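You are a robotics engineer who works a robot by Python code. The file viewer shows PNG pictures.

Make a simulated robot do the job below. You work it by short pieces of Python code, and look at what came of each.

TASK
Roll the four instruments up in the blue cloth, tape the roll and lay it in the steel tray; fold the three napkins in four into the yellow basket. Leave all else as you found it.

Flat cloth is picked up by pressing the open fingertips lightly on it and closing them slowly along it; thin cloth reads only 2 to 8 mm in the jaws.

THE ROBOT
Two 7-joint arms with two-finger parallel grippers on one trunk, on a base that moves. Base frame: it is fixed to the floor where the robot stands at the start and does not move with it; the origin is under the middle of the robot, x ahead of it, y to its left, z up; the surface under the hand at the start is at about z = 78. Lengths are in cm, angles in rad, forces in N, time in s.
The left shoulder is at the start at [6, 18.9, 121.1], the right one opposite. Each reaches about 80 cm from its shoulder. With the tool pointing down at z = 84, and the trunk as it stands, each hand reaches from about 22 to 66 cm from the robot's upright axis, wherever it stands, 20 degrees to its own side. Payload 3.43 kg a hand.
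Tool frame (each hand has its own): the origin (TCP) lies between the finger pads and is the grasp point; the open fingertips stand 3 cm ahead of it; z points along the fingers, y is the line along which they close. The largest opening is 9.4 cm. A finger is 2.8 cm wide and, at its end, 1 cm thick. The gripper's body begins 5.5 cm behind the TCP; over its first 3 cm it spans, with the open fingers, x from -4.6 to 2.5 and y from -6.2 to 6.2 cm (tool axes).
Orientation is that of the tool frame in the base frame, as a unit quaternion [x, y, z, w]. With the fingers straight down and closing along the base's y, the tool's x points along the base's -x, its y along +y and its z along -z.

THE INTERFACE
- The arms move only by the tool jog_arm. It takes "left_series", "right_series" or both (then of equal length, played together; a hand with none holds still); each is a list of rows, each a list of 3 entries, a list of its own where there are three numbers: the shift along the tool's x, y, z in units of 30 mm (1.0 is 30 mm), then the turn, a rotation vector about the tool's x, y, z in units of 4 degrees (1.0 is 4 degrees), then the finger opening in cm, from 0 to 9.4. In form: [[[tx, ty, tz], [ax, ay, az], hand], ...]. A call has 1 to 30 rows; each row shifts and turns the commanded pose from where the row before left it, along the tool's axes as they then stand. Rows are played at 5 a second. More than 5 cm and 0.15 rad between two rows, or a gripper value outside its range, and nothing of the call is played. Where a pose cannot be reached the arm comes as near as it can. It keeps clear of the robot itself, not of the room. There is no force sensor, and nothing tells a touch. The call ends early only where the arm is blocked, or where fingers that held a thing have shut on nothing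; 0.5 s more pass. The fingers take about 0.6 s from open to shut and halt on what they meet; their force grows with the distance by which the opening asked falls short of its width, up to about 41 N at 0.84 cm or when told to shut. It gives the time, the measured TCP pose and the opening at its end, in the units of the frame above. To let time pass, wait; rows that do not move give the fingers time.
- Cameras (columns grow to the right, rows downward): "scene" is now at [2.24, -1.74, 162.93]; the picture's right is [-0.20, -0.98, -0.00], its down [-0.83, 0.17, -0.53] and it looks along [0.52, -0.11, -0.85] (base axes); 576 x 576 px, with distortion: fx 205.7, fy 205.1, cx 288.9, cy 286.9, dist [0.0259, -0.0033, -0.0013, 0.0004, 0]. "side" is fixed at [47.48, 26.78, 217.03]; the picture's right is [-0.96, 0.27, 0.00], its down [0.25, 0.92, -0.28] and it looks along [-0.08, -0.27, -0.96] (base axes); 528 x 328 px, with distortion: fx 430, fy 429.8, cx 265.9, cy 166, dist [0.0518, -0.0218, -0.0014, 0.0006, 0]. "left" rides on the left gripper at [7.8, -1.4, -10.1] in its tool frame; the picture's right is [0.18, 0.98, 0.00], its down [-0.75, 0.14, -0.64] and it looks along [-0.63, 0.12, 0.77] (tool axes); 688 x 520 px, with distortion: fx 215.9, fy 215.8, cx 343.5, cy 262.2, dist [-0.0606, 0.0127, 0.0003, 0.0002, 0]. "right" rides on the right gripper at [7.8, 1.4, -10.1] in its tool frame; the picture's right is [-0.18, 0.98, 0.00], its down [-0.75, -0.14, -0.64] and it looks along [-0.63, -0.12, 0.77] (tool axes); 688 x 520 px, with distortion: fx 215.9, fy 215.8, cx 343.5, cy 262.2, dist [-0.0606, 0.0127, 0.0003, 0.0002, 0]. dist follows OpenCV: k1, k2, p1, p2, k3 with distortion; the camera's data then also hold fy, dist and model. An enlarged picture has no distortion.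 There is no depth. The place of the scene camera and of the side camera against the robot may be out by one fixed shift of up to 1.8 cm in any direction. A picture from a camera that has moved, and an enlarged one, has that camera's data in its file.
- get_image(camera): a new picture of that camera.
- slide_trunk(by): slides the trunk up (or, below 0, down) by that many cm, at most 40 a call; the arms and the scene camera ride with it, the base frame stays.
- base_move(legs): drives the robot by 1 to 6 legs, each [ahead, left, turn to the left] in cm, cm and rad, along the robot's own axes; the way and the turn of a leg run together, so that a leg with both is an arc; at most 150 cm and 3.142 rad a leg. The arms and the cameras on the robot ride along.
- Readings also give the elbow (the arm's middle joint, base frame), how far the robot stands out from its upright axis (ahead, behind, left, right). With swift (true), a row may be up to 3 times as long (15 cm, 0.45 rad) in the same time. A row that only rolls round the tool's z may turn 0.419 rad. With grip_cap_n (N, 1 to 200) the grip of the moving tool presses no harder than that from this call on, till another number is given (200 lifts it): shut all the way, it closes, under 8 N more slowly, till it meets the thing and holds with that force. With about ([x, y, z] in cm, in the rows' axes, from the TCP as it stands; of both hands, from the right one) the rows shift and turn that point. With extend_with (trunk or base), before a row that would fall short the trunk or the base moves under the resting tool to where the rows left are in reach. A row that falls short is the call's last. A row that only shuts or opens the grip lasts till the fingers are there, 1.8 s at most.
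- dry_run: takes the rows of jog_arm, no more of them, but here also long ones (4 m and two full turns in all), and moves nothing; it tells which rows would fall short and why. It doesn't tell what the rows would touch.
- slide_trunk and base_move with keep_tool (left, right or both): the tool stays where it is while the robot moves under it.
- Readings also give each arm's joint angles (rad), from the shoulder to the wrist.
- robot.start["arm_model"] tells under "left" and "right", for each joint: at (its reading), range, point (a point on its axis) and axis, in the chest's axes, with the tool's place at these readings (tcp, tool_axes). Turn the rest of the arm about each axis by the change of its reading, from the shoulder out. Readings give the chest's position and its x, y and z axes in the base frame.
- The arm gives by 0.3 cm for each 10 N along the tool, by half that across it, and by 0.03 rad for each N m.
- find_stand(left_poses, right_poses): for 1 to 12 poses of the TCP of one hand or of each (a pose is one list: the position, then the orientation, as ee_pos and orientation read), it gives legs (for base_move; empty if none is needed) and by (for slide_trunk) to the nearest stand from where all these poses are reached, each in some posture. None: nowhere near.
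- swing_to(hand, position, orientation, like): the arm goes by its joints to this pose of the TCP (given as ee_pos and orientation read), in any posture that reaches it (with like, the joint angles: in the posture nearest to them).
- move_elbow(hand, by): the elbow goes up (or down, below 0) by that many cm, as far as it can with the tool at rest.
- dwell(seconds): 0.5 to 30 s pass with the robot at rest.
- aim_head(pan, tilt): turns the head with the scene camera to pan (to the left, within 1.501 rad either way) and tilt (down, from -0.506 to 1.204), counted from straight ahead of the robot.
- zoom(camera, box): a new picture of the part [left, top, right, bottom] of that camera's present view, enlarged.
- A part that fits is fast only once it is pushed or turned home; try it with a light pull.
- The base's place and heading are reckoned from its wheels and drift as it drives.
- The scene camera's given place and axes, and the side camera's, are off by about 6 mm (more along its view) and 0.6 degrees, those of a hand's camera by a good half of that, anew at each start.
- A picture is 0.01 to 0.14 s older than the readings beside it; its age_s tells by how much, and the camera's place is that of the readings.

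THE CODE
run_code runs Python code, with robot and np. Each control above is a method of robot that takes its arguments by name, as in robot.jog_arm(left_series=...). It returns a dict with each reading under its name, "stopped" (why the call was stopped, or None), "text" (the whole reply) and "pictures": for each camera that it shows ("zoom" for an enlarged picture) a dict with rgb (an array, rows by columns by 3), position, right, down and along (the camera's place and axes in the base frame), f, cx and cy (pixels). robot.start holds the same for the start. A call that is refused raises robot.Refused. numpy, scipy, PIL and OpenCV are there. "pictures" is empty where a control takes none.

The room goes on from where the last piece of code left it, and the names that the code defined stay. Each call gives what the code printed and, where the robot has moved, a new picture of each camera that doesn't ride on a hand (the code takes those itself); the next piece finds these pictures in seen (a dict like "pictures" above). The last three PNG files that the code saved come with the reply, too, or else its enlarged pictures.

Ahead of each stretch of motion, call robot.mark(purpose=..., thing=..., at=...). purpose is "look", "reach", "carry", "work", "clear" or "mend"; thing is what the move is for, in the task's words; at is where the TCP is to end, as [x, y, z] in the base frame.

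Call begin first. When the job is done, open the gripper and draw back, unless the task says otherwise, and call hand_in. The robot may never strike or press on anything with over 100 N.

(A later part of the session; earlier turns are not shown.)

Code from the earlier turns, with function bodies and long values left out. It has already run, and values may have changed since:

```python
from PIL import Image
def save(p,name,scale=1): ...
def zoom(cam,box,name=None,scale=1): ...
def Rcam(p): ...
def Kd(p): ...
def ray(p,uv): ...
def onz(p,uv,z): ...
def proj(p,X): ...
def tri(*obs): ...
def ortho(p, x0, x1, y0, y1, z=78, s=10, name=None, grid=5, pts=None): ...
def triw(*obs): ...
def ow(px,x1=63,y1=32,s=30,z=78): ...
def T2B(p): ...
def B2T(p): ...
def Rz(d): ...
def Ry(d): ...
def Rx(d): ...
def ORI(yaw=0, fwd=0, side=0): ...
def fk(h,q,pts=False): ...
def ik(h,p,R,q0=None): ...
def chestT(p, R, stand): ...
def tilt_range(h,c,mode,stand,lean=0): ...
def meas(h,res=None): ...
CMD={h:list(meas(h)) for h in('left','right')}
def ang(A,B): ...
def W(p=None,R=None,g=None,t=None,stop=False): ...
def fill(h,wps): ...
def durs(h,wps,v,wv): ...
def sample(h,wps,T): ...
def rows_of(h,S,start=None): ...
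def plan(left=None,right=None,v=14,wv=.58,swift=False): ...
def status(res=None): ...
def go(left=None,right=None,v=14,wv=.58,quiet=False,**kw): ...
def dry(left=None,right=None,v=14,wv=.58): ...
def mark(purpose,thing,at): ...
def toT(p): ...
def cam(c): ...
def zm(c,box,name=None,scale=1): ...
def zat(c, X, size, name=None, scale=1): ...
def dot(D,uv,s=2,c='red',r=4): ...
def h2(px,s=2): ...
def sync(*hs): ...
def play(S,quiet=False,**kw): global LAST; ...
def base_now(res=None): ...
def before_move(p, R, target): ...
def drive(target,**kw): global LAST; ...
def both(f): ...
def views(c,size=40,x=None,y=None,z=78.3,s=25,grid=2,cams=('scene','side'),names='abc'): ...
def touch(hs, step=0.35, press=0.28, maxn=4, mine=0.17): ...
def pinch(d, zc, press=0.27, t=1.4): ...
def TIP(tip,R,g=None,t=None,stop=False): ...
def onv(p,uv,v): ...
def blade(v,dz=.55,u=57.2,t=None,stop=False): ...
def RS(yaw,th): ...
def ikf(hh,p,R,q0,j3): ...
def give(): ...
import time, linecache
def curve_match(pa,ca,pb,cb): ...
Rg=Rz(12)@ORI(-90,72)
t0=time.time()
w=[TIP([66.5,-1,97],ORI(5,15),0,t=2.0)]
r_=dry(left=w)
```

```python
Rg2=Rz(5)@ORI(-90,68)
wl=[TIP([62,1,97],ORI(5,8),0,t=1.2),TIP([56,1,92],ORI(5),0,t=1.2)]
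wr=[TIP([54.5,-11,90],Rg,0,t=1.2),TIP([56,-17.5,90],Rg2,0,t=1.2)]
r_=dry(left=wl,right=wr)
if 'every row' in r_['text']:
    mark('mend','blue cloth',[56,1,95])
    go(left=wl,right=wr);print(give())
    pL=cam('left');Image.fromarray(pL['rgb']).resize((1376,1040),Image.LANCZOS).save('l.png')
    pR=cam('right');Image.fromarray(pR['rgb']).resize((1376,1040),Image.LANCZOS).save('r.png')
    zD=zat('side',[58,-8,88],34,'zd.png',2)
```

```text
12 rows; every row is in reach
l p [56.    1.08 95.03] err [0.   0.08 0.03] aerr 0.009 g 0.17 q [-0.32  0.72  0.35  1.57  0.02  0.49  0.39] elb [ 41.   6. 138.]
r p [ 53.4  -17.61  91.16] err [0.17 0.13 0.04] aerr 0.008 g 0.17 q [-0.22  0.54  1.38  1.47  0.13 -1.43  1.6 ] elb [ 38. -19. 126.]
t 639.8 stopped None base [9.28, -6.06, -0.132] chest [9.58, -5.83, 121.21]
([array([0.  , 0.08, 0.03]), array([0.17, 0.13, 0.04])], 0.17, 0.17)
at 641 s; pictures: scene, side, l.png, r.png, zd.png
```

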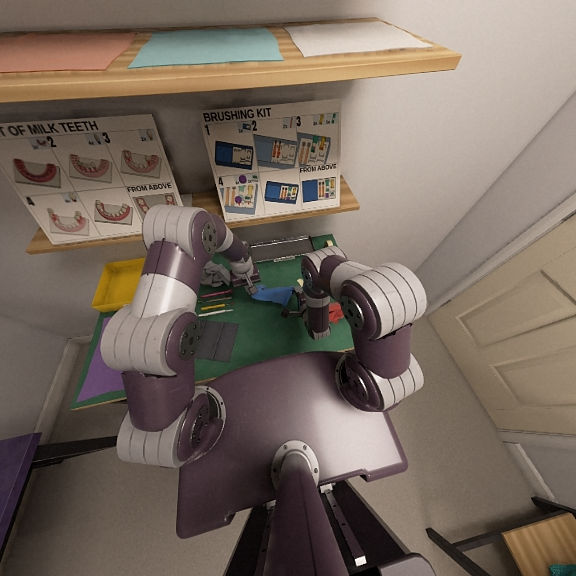

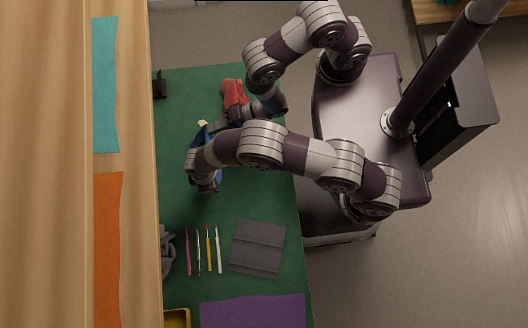

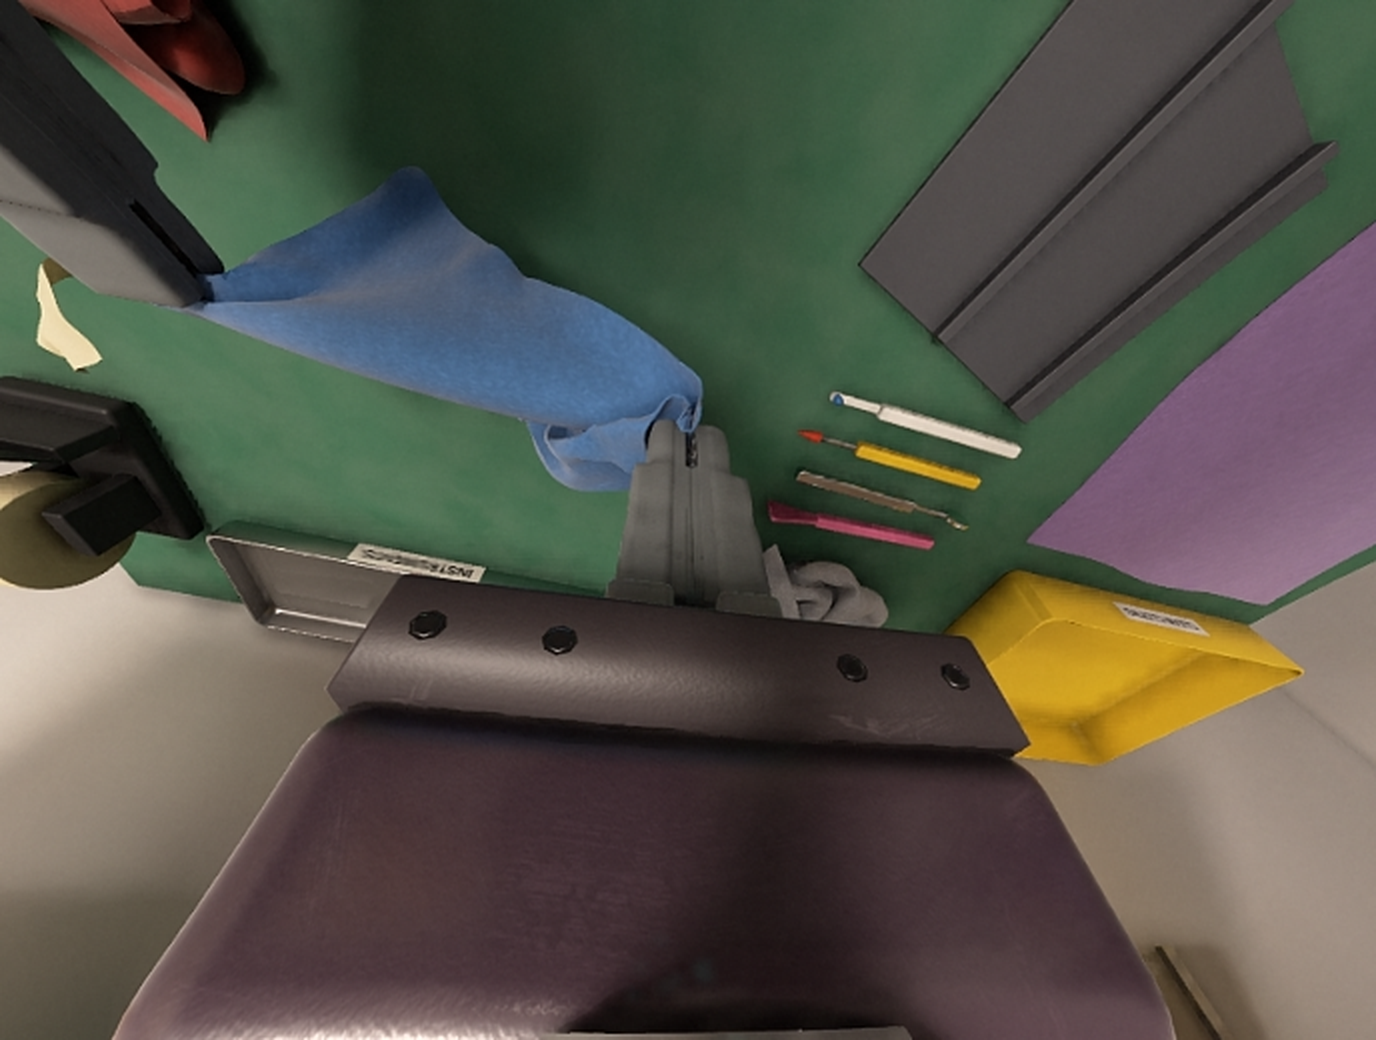

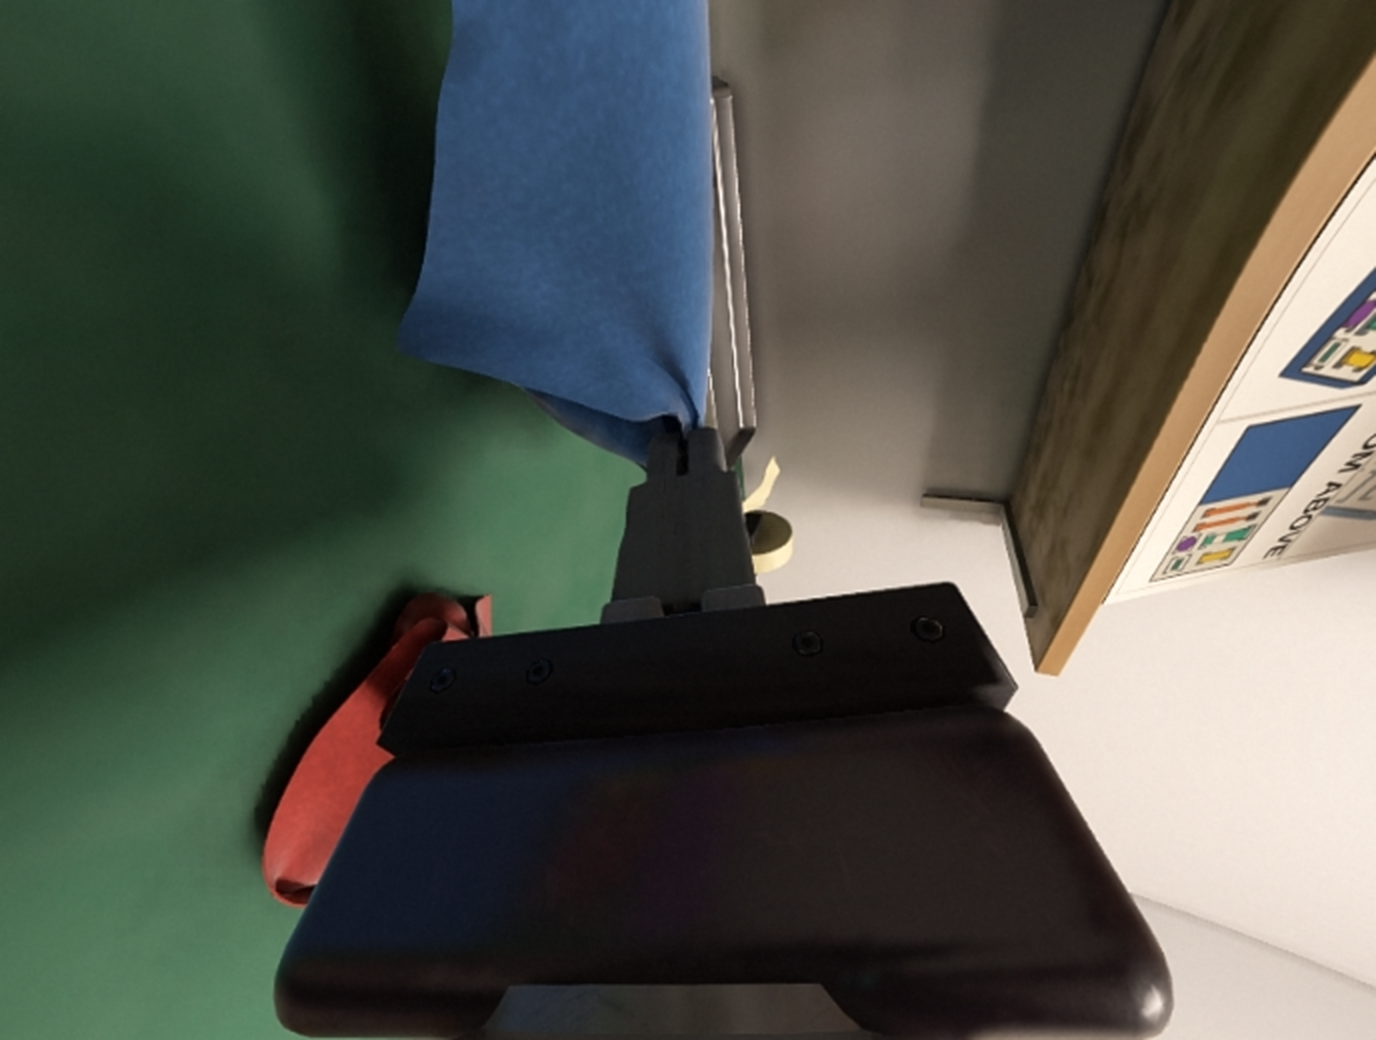

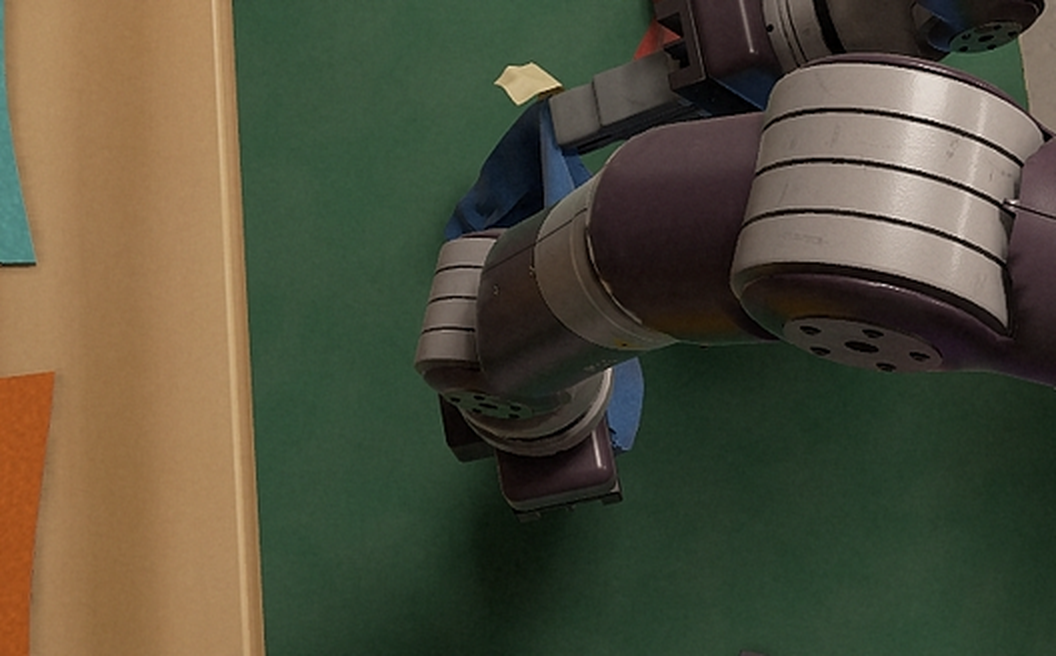

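```python
zL=zm('left',[0,100,130,198],'zl.png',2)
zR=zm('right',[320,195,420,270],'zr.png',2)
zD=zat('side',[57,-19,92],12,'zd.png',2)
```

```text
at 641 s; pictures: zl.png, zr.png, zd.png
```

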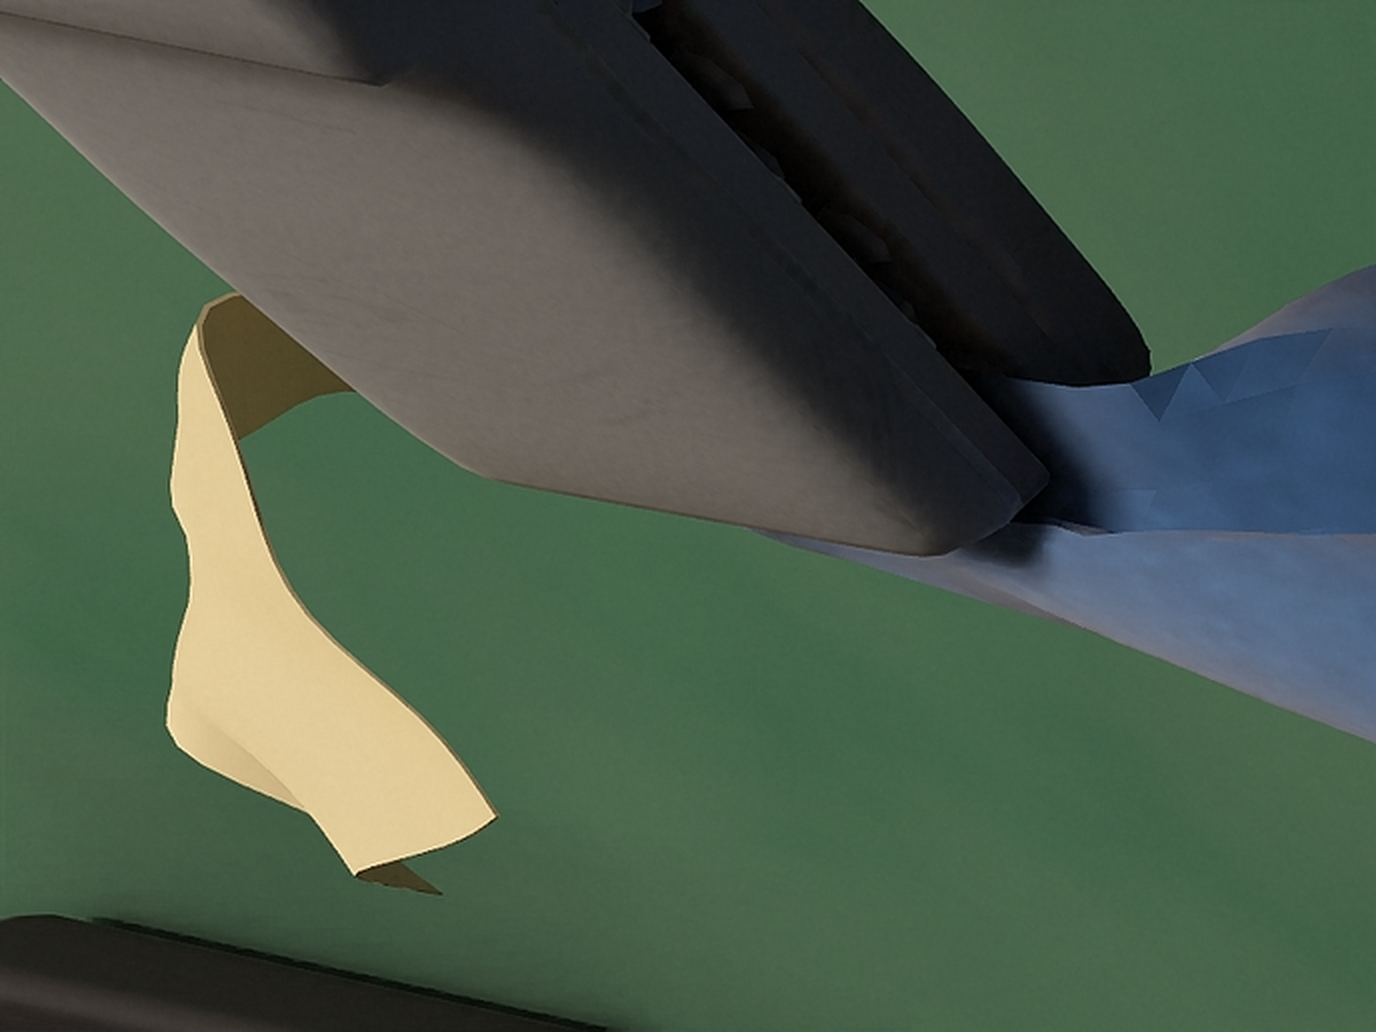

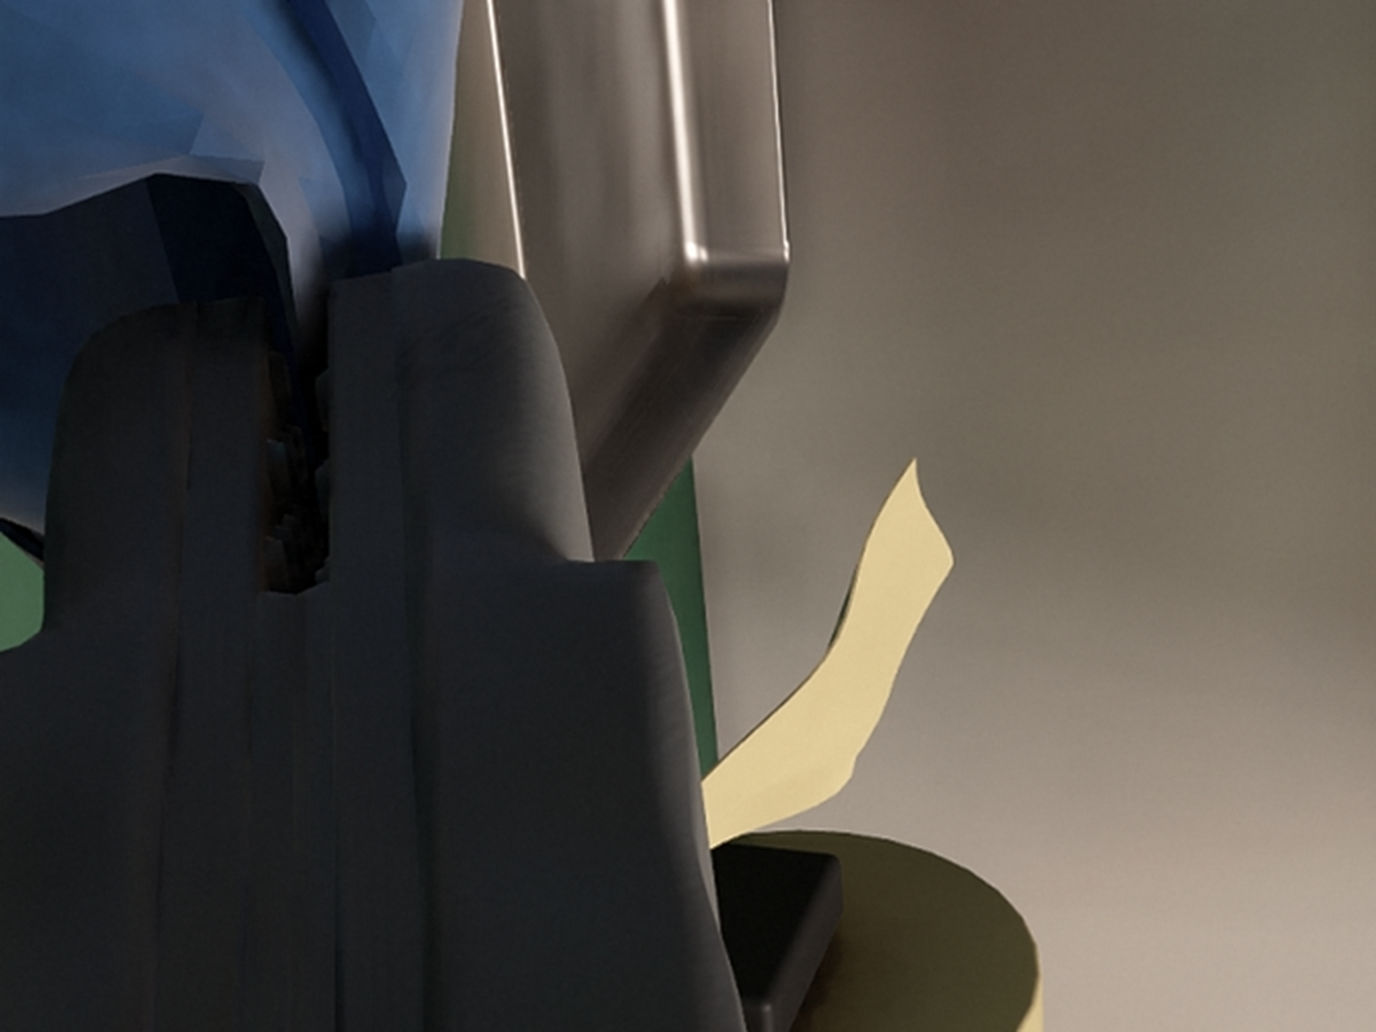

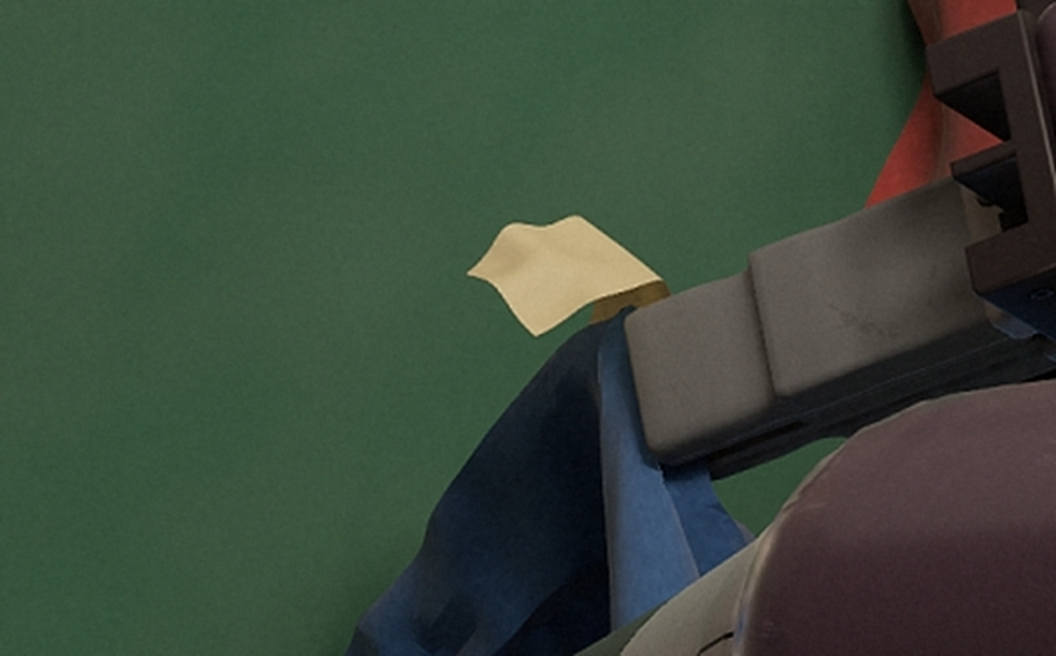

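```python
print(tri((zL,h2((497,818))),(zR,h2((915,458)))),tri((zL,h2((357,876))),(zR,h2((953,560)))),tri((zL,h2((168,725))),(zR,h2((850,780)))))
X1=tri((zL,h2((497,818))),(zR,h2((915,458))))[0]
offD=(proj(zD,X1)*2+.5).ravel()-np.array([536,336]);print(offD)
for n,a,b in [('c1',(497,818),(536,336)),('c2',(442,893),(467,274)),('kink',(357,876),(505,290)),('r1',(168,725),(575,215)),('r2',(175,745),(512,224)),('base',(200,325),(668,283)),('edge',(290,590),(600,298))]:
    print(n,tri((zL,h2(a)),(zD,h2(np.array(b)+offD))))
```

```text
(array([ 56.96, -17.44,  92.79]), array([0.11, 0.11])) (array([ 57.55, -18.37,  92.83]), array([0.09, 0.09])) (array([ 57.13, -19.54,  92.33]), array([0.08, 0.08]))
[-4.03531941 56.30338973]
c1 (array([ 57.  , -17.48,  92.64]), array([0.03, 0.03]))
c2 (array([ 58.21, -19.16,  91.84]), array([0.03, 0.03]))
kink (array([ 57.49, -18.34,  92.79]), array([0.08, 0.08]))
r1 (array([ 56.54, -19.47,  92.54]), array([0.54, 0.54]))
r2 (array([ 57.35, -19.89,  92.06]), array([0.09, 0.09]))
base (array([ 54.72, -18.48,  91.82]), array([0.12, 0.12]))
edge (array([ 55.88, -18.1 ,  92.44]), array([0.1, 0.1]))
at 641 s; pictures: none, as the robot has not moved
```

```python
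pr,Rr0,_=meas('right')
tp={k:Rr0.T@(np.array(v)-pr) for k,v in dict(c1=(57,-17.46,92.7),c2=(58.2,-19.16,91.84),kink=(57.5,-18.35,92.8),e1=(55.88,-18.1,92.44),e2=(57.13,-19.6,92.2),base=(54.72,-18.48,91.82)).items()}
print({k:v.round(2) for k,v in tp.items()})
for hd,pt in [(60,85),(50,85),(60,80)]:
    Rr=Rz(hd)@ORI(-90,pt);tipR=np.array([55,-12,92.]);P={k:(tipR-3*Rr[:,2]+Rr@v).round(2) for k,v in tp.items()}
    d=(P['c1']+P['c2'])/2-(P['e1']+P['e2'])/2;w=P['c1']-P['c2'];n=np.cross(d,w);print(hd,pt,P,'dir',(d/np.linalg.norm(d)).round(2),'n',(n/np.linalg.norm(n)).round(2))
    Rl=Rz(-10)@ORI(0,0,-50)
    r_=dry(left=[W([57,-1,88],ORI(5),0,t=1),W([57,0,89],ORI(5),3,t=.6),TIP(P['kink']-5*Rl[:,2],Rl,2.4,t=2),TIP(P['kink']+1.3*Rl[:,2],Rl,2.4,t=1)],right=[W(t=1),W(t=.6),TIP(tipR,Rr,0,t=2),W(t=1)])
```

```text
{'c1': array([-0.16,  2.8 ,  2.74]), 'c2': array([-1.96,  2.41,  4.04]), 'kink': array([-1.09,  3.05,  3.09]), 'e1': array([-0.7 ,  2.11,  1.76]), 'e2': array([-2.3 ,  2.32,  2.88]), 'base': array([-0.98,  1.09,  0.9 ])}
60 85 {'c1': array([ 55.13, -12.09,  94.81]), 'c2': array([ 57.32, -11.9 ,  94.31]), 'kink': array([ 56.12, -12.23,  95.03]), 'e1': array([ 55.08, -13.26,  94.21]), 'e2': array([ 57.04, -13.08,  94.32]), 'base': array([ 54.85, -14.22,  93.26])} dir [0.13 0.96 0.24] n [ 0.24 -0.27  0.93]
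23 rows; left hand would fall short: row 18 (row 18: joint 6 at its end (1 is at the shoulder); short by 0.6 cm and 0.052 rad; another posture of the arm reaches the last pose; with extend_with the robot looks for a place from which the rows are in reach)
50 85 {'c1': array([ 55.11, -12.11,  94.81]), 'c2': array([ 57.3 , -12.3 ,  94.31]), 'kink': array([ 56.07, -12.42,  95.03]), 'e1': array([ 54.86, -13.26,  94.21]), 'e2': array([ 56.82, -13.42,  94.32]), 'base': array([ 54.47, -14.16,  93.26])} dir [0.3  0.92 0.24] n [ 0.19 -0.3   0.93]
23 rows; left hand would fall short: row 18 (row 18: joint 6 at its end (1 is at the shoulder); short by 0.5 cm and 0.035 rad; another posture of the arm reaches the last pose; with extend_with the robot looks for a place from which the rows are in reach)
60 80 {'c1': array([ 55.25, -11.88,  94.8 ]), 'c2': array([ 57.42, -11.73,  94.19]), 'kink': array([ 56.25, -12.01,  94.99]), 'e1': array([ 55.18, -13.09,  94.3 ]), 'e2': array([ 57.14, -12.9 ,  94.3 ]), 'base': array([ 54.91, -14.12,  93.43])} dir [0.14 0.98 0.16] n [ 0.28 -0.2   0.94]
23 rows; left hand would fall short: row 18 (row 18: joint 6 at its end (1 is at the shoulder); short by 0.6 cm and 0.052 rad; another posture of the arm reaches the last pose; with extend_with the robot looks for a place from which the rows are in reach)
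at 641 s; pictures: scene, side
```

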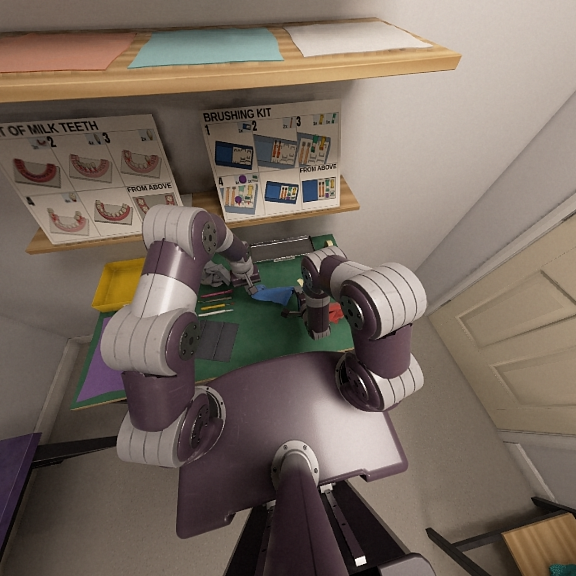

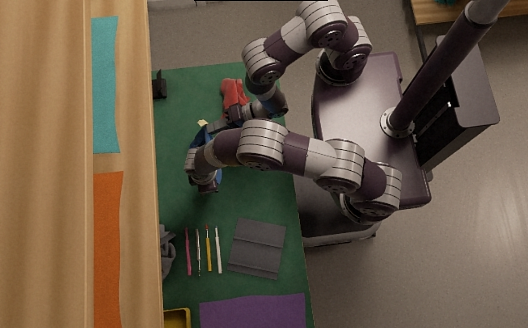

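```python
for tipR,hd,pt,hl,pl in [([52,-17,92],80,88,-70,55),([53,-16,90],75,88,-70,55),([52,-15,90],80,88,-65,58)]:
    Rr=Rz(hd)@ORI(-90,pt);tipR=np.array(tipR,float);P={k:(tipR-3*Rr[:,2]+Rr@v).round(2) for k,v in tp.items()}
    d=(P['c1']+P['c2'])/2-(P['e1']+P['e2'])/2;w=P['c1']-P['c2'];n=np.cross(d,w);print(hd,pt,P['kink'],'dir',(d/np.linalg.norm(d)).round(2),'n',(n/np.linalg.norm(n)).round(2))
    Rl=Rz(hl)@ORI(90,pl);print(Rl[:,2].round(2),Rl[:,1].round(2))
    r_=dry(left=[W([57,-2,88],ORI(5),0,t=1),W([57,-1,89],ORI(5),3,t=.6),TIP(P['kink']-5*Rl[:,2],Rl,2.4,t=2),TIP(P['kink']+1.3*Rl[:,2],Rl,2.4,t=1)],right=[W(t=1),W(t=.6),TIP(tipR,Rr,0,t=2),W(t=1)])
```

```text
80 88 [ 53.11 -16.99  95.05] dir [-0.2   0.94  0.29] n [ 0.31 -0.22  0.93]
[ 0.28 -0.77 -0.57] [-0.2   0.54 -0.82]
24 rows; every row is in reach
75 88 [ 54.1  -16.09  93.05] dir [-0.13  0.95  0.29] n [ 0.29 -0.24  0.93]
[ 0.28 -0.77 -0.57] [-0.2   0.54 -0.82]
24 rows; every row is in reach
80 88 [ 53.11 -14.99  93.05] dir [-0.2   0.94  0.29] n [ 0.31 -0.22  0.93]
[ 0.36 -0.77 -0.53] [-0.22  0.48 -0.85]
24 rows; every row is in reach
at 641 s; pictures: scene, side
```

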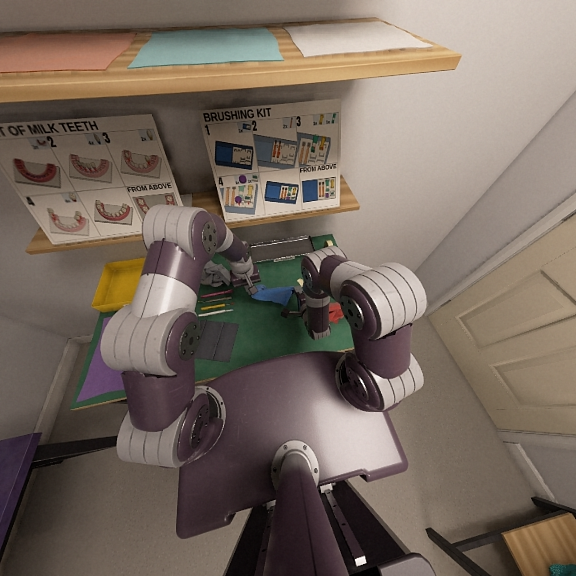

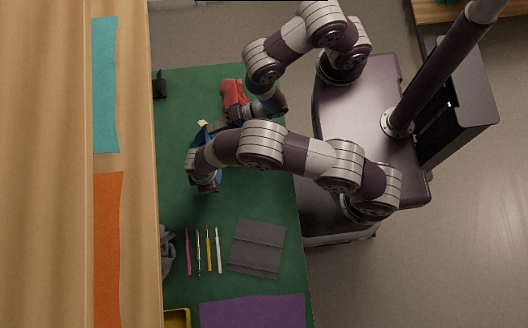

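```python
tipR=np.array([52,-17,92.]);Rr=Rz(80)@ORI(-90,88);P={k:(tipR-3*Rr[:,2]+Rr@v).round(2) for k,v in tp.items()}
Rl=Rz(-72)@ORI(90,58)
wl=[W([57,-1,88],ORI(5),0,t=1,stop=True),W([57,0,89.5],ORI(5),3,t=.6),TIP([55,-3,95],Rz(-80)@ORI(90,25),2.6,t=1.0),TIP(P['kink']-5*Rl[:,2],Rl,2.4,t=1.4)]
wr=[W(t=1),W(t=.6),TIP([54,-17.5,91.2],Rz(38)@ORI(-90,78),0,t=1.0),TIP(tipR,Rr,0,t=1.4)]
r_=dry(left=wl,right=wr)
if 'every row' in r_['text']:
    mark('mend','tape',P['kink']-8*Rl[:,2])
    go(left=wl,right=wr);print(give())
    pL=cam('left');Image.fromarray(pL['rgb']).resize((1376,1040),Image.LANCZOS).save('l.png')
    zL=zat('left',P['kink'],10,'zl.png',2)
    zR=zm('right',[320,195,420,270],'zr.png',2)
```

```text
20 rows; every row is in reach
l p [ 51.02 -10.5   99.31] err [0.   0.04 0.02] aerr 0.004 g 2.38 q [-0.28  0.26  1.15  1.47  2.01  0.88 -1.3 ] elb [ 36.   9. 136.]
r p [ 51.61 -19.95  92.14] err [0.13 0.01 0.04] aerr 0.013 g 0.17 q [ 0.49  1.07  0.95  0.91 -1.88 -1.59  1.78] elb [ 40. -36. 119.]
t 646.0 stopped None base [9.28, -6.06, -0.132] chest [9.53, -5.9, 121.27]
([array([0.  , 0.04, 0.02]), array([0.13, 0.01, 0.04])], 2.38, 0.17)
at 646 s; pictures: scene, side, l.png, zl.png, zr.png
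```

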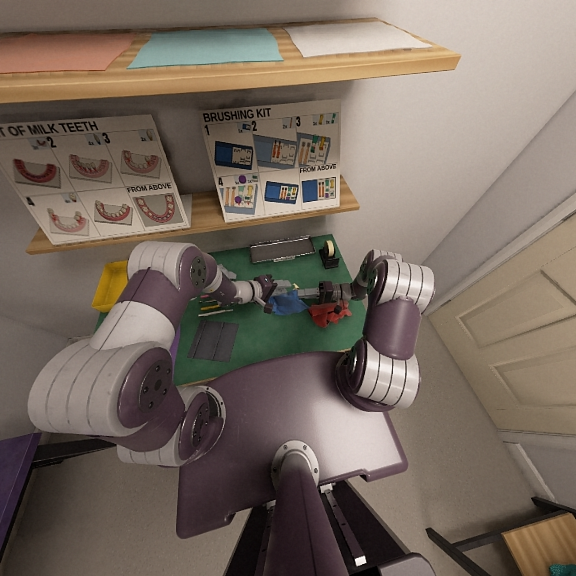

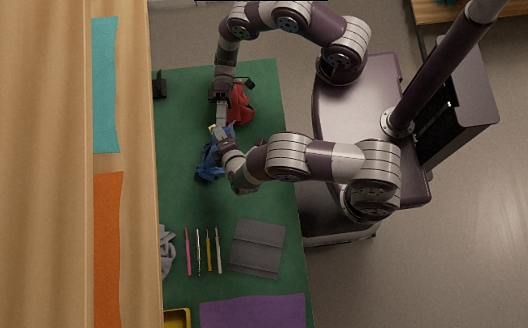

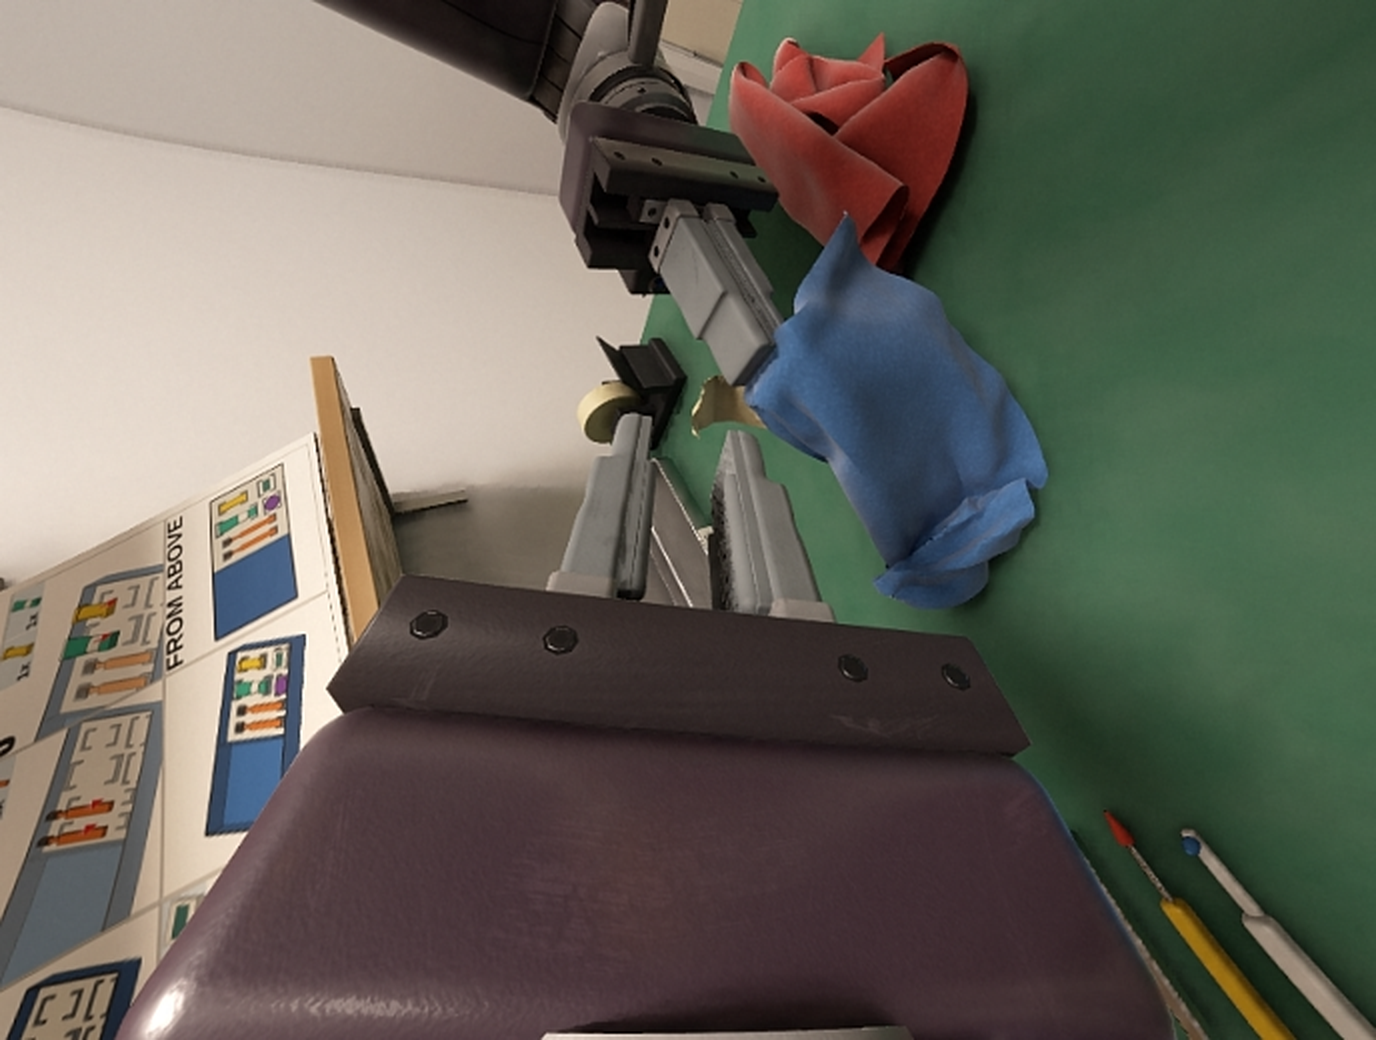

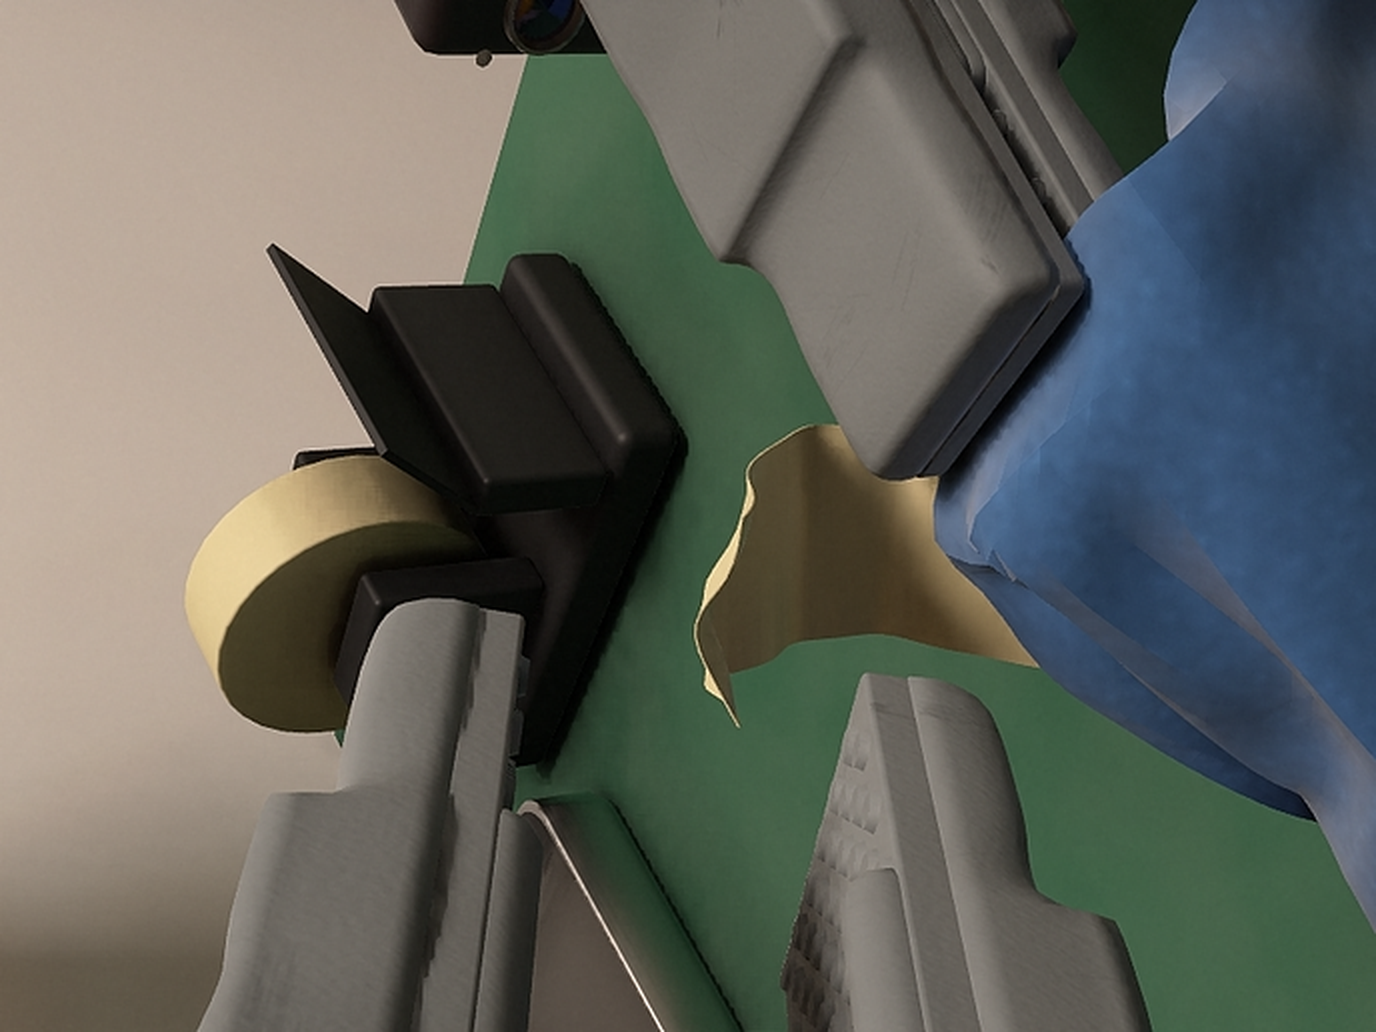

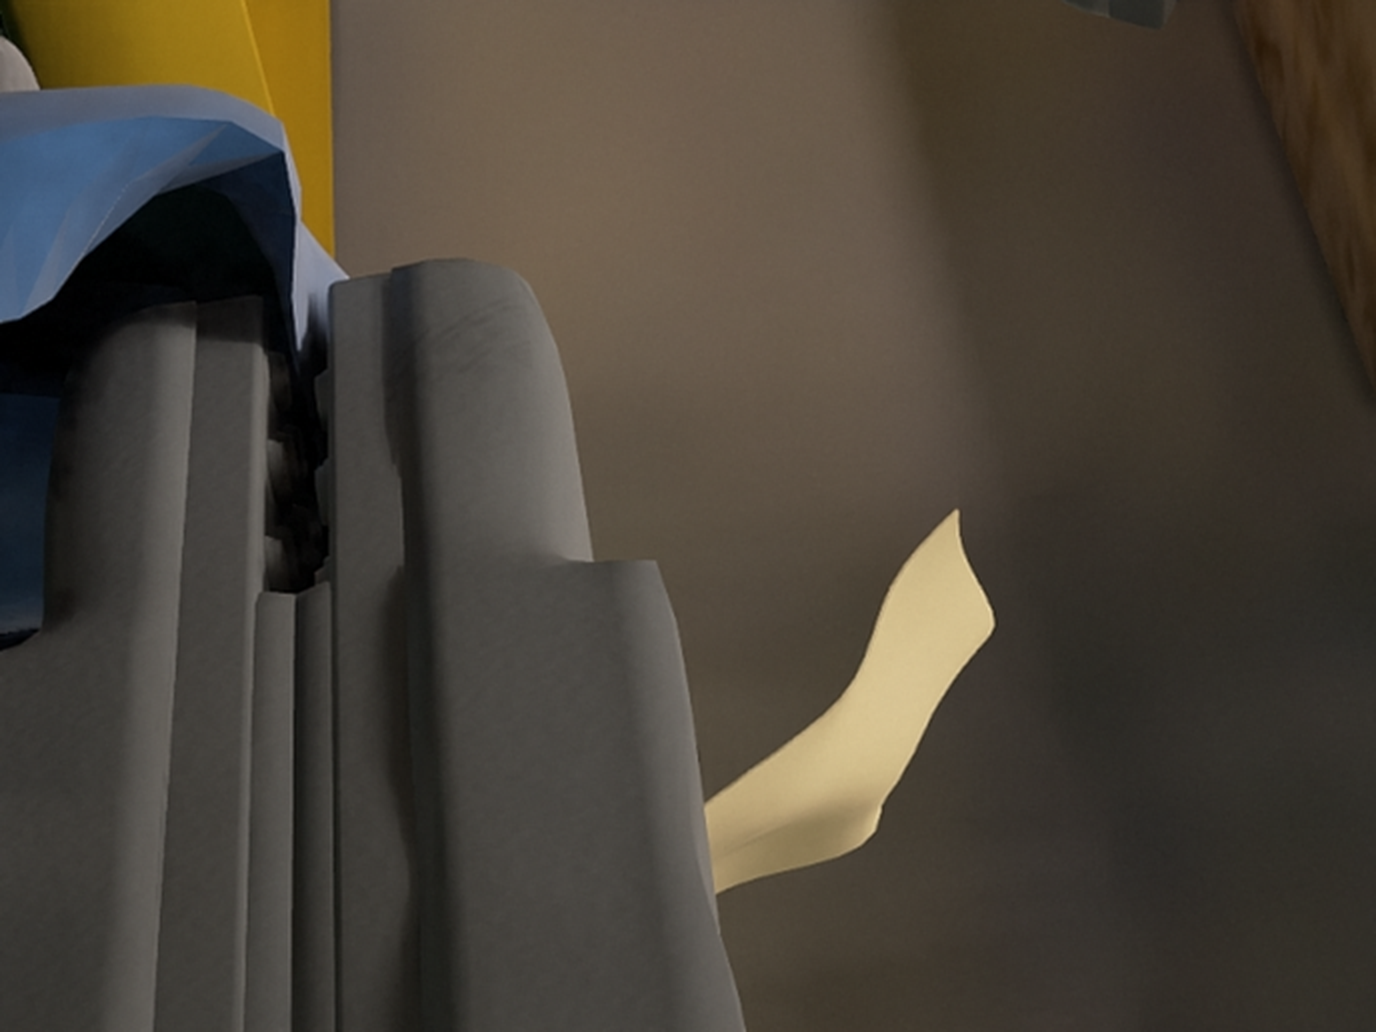

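```python
pl,Rl0,_=meas('left');pr,Rr0,_=meas('right')
for n,a,b in [('c1',(752,492),(957,510)),('kink',(698,620),(995,622)),('r',(708,690),(875,830))]:
    X,res=tri((zL,h2(a)),(zR,h2(b)));print(n,X,res,(Rl0.T@(X-pl)).round(2))
# right fingertip (upper finger, outer corners) as seen by the left camera
for x in (-1.4,1.4):
    X=pr+Rr0@[x,.1,3];print((proj(zL,X)*2+.5).round(),(Rl0.T@(X-pl)).round(2))
for y in (-1.2,1.2):
    X=pl+Rl0@[1.4,y,3];print('own',(proj(zL,X)*2+.5).round())
```

```text
c1 [ 52.76 -17.06  94.84] [0.37 0.37] [0.39 0.18 8.12]
kink [ 54.06 -16.67  95.09] [0.32 0.32] [-0.97 -0.05  8.01]
r [ 55.43 -16.85  94.31] [0.35 0.35] [-2.21  0.3   8.94]
[889. 519.] [-0.27  2.29  9.92]
[1032.  340.] [2.2  2.96 8.78]
own [567. 610.]
own [884. 665.]
at 646 s; pictures: none, as the robot has not moved
```

```python
zL0=zL
p=CMD['left'][0]+Rl@[-.8,0,3.8]
mark('reach','tape',p+Rl@[0,0,2.5])
go(left=[W(p,Rl,2.2,t=1.0)],quiet=True)
zL=zat('left',[54,-17,95],8,'zl.png',2)
zS=zat('scene',[53,-16,95],14,'zs.png',2)
```

```text
at 647 s; pictures: scene, side, zl.png, zs.png
```

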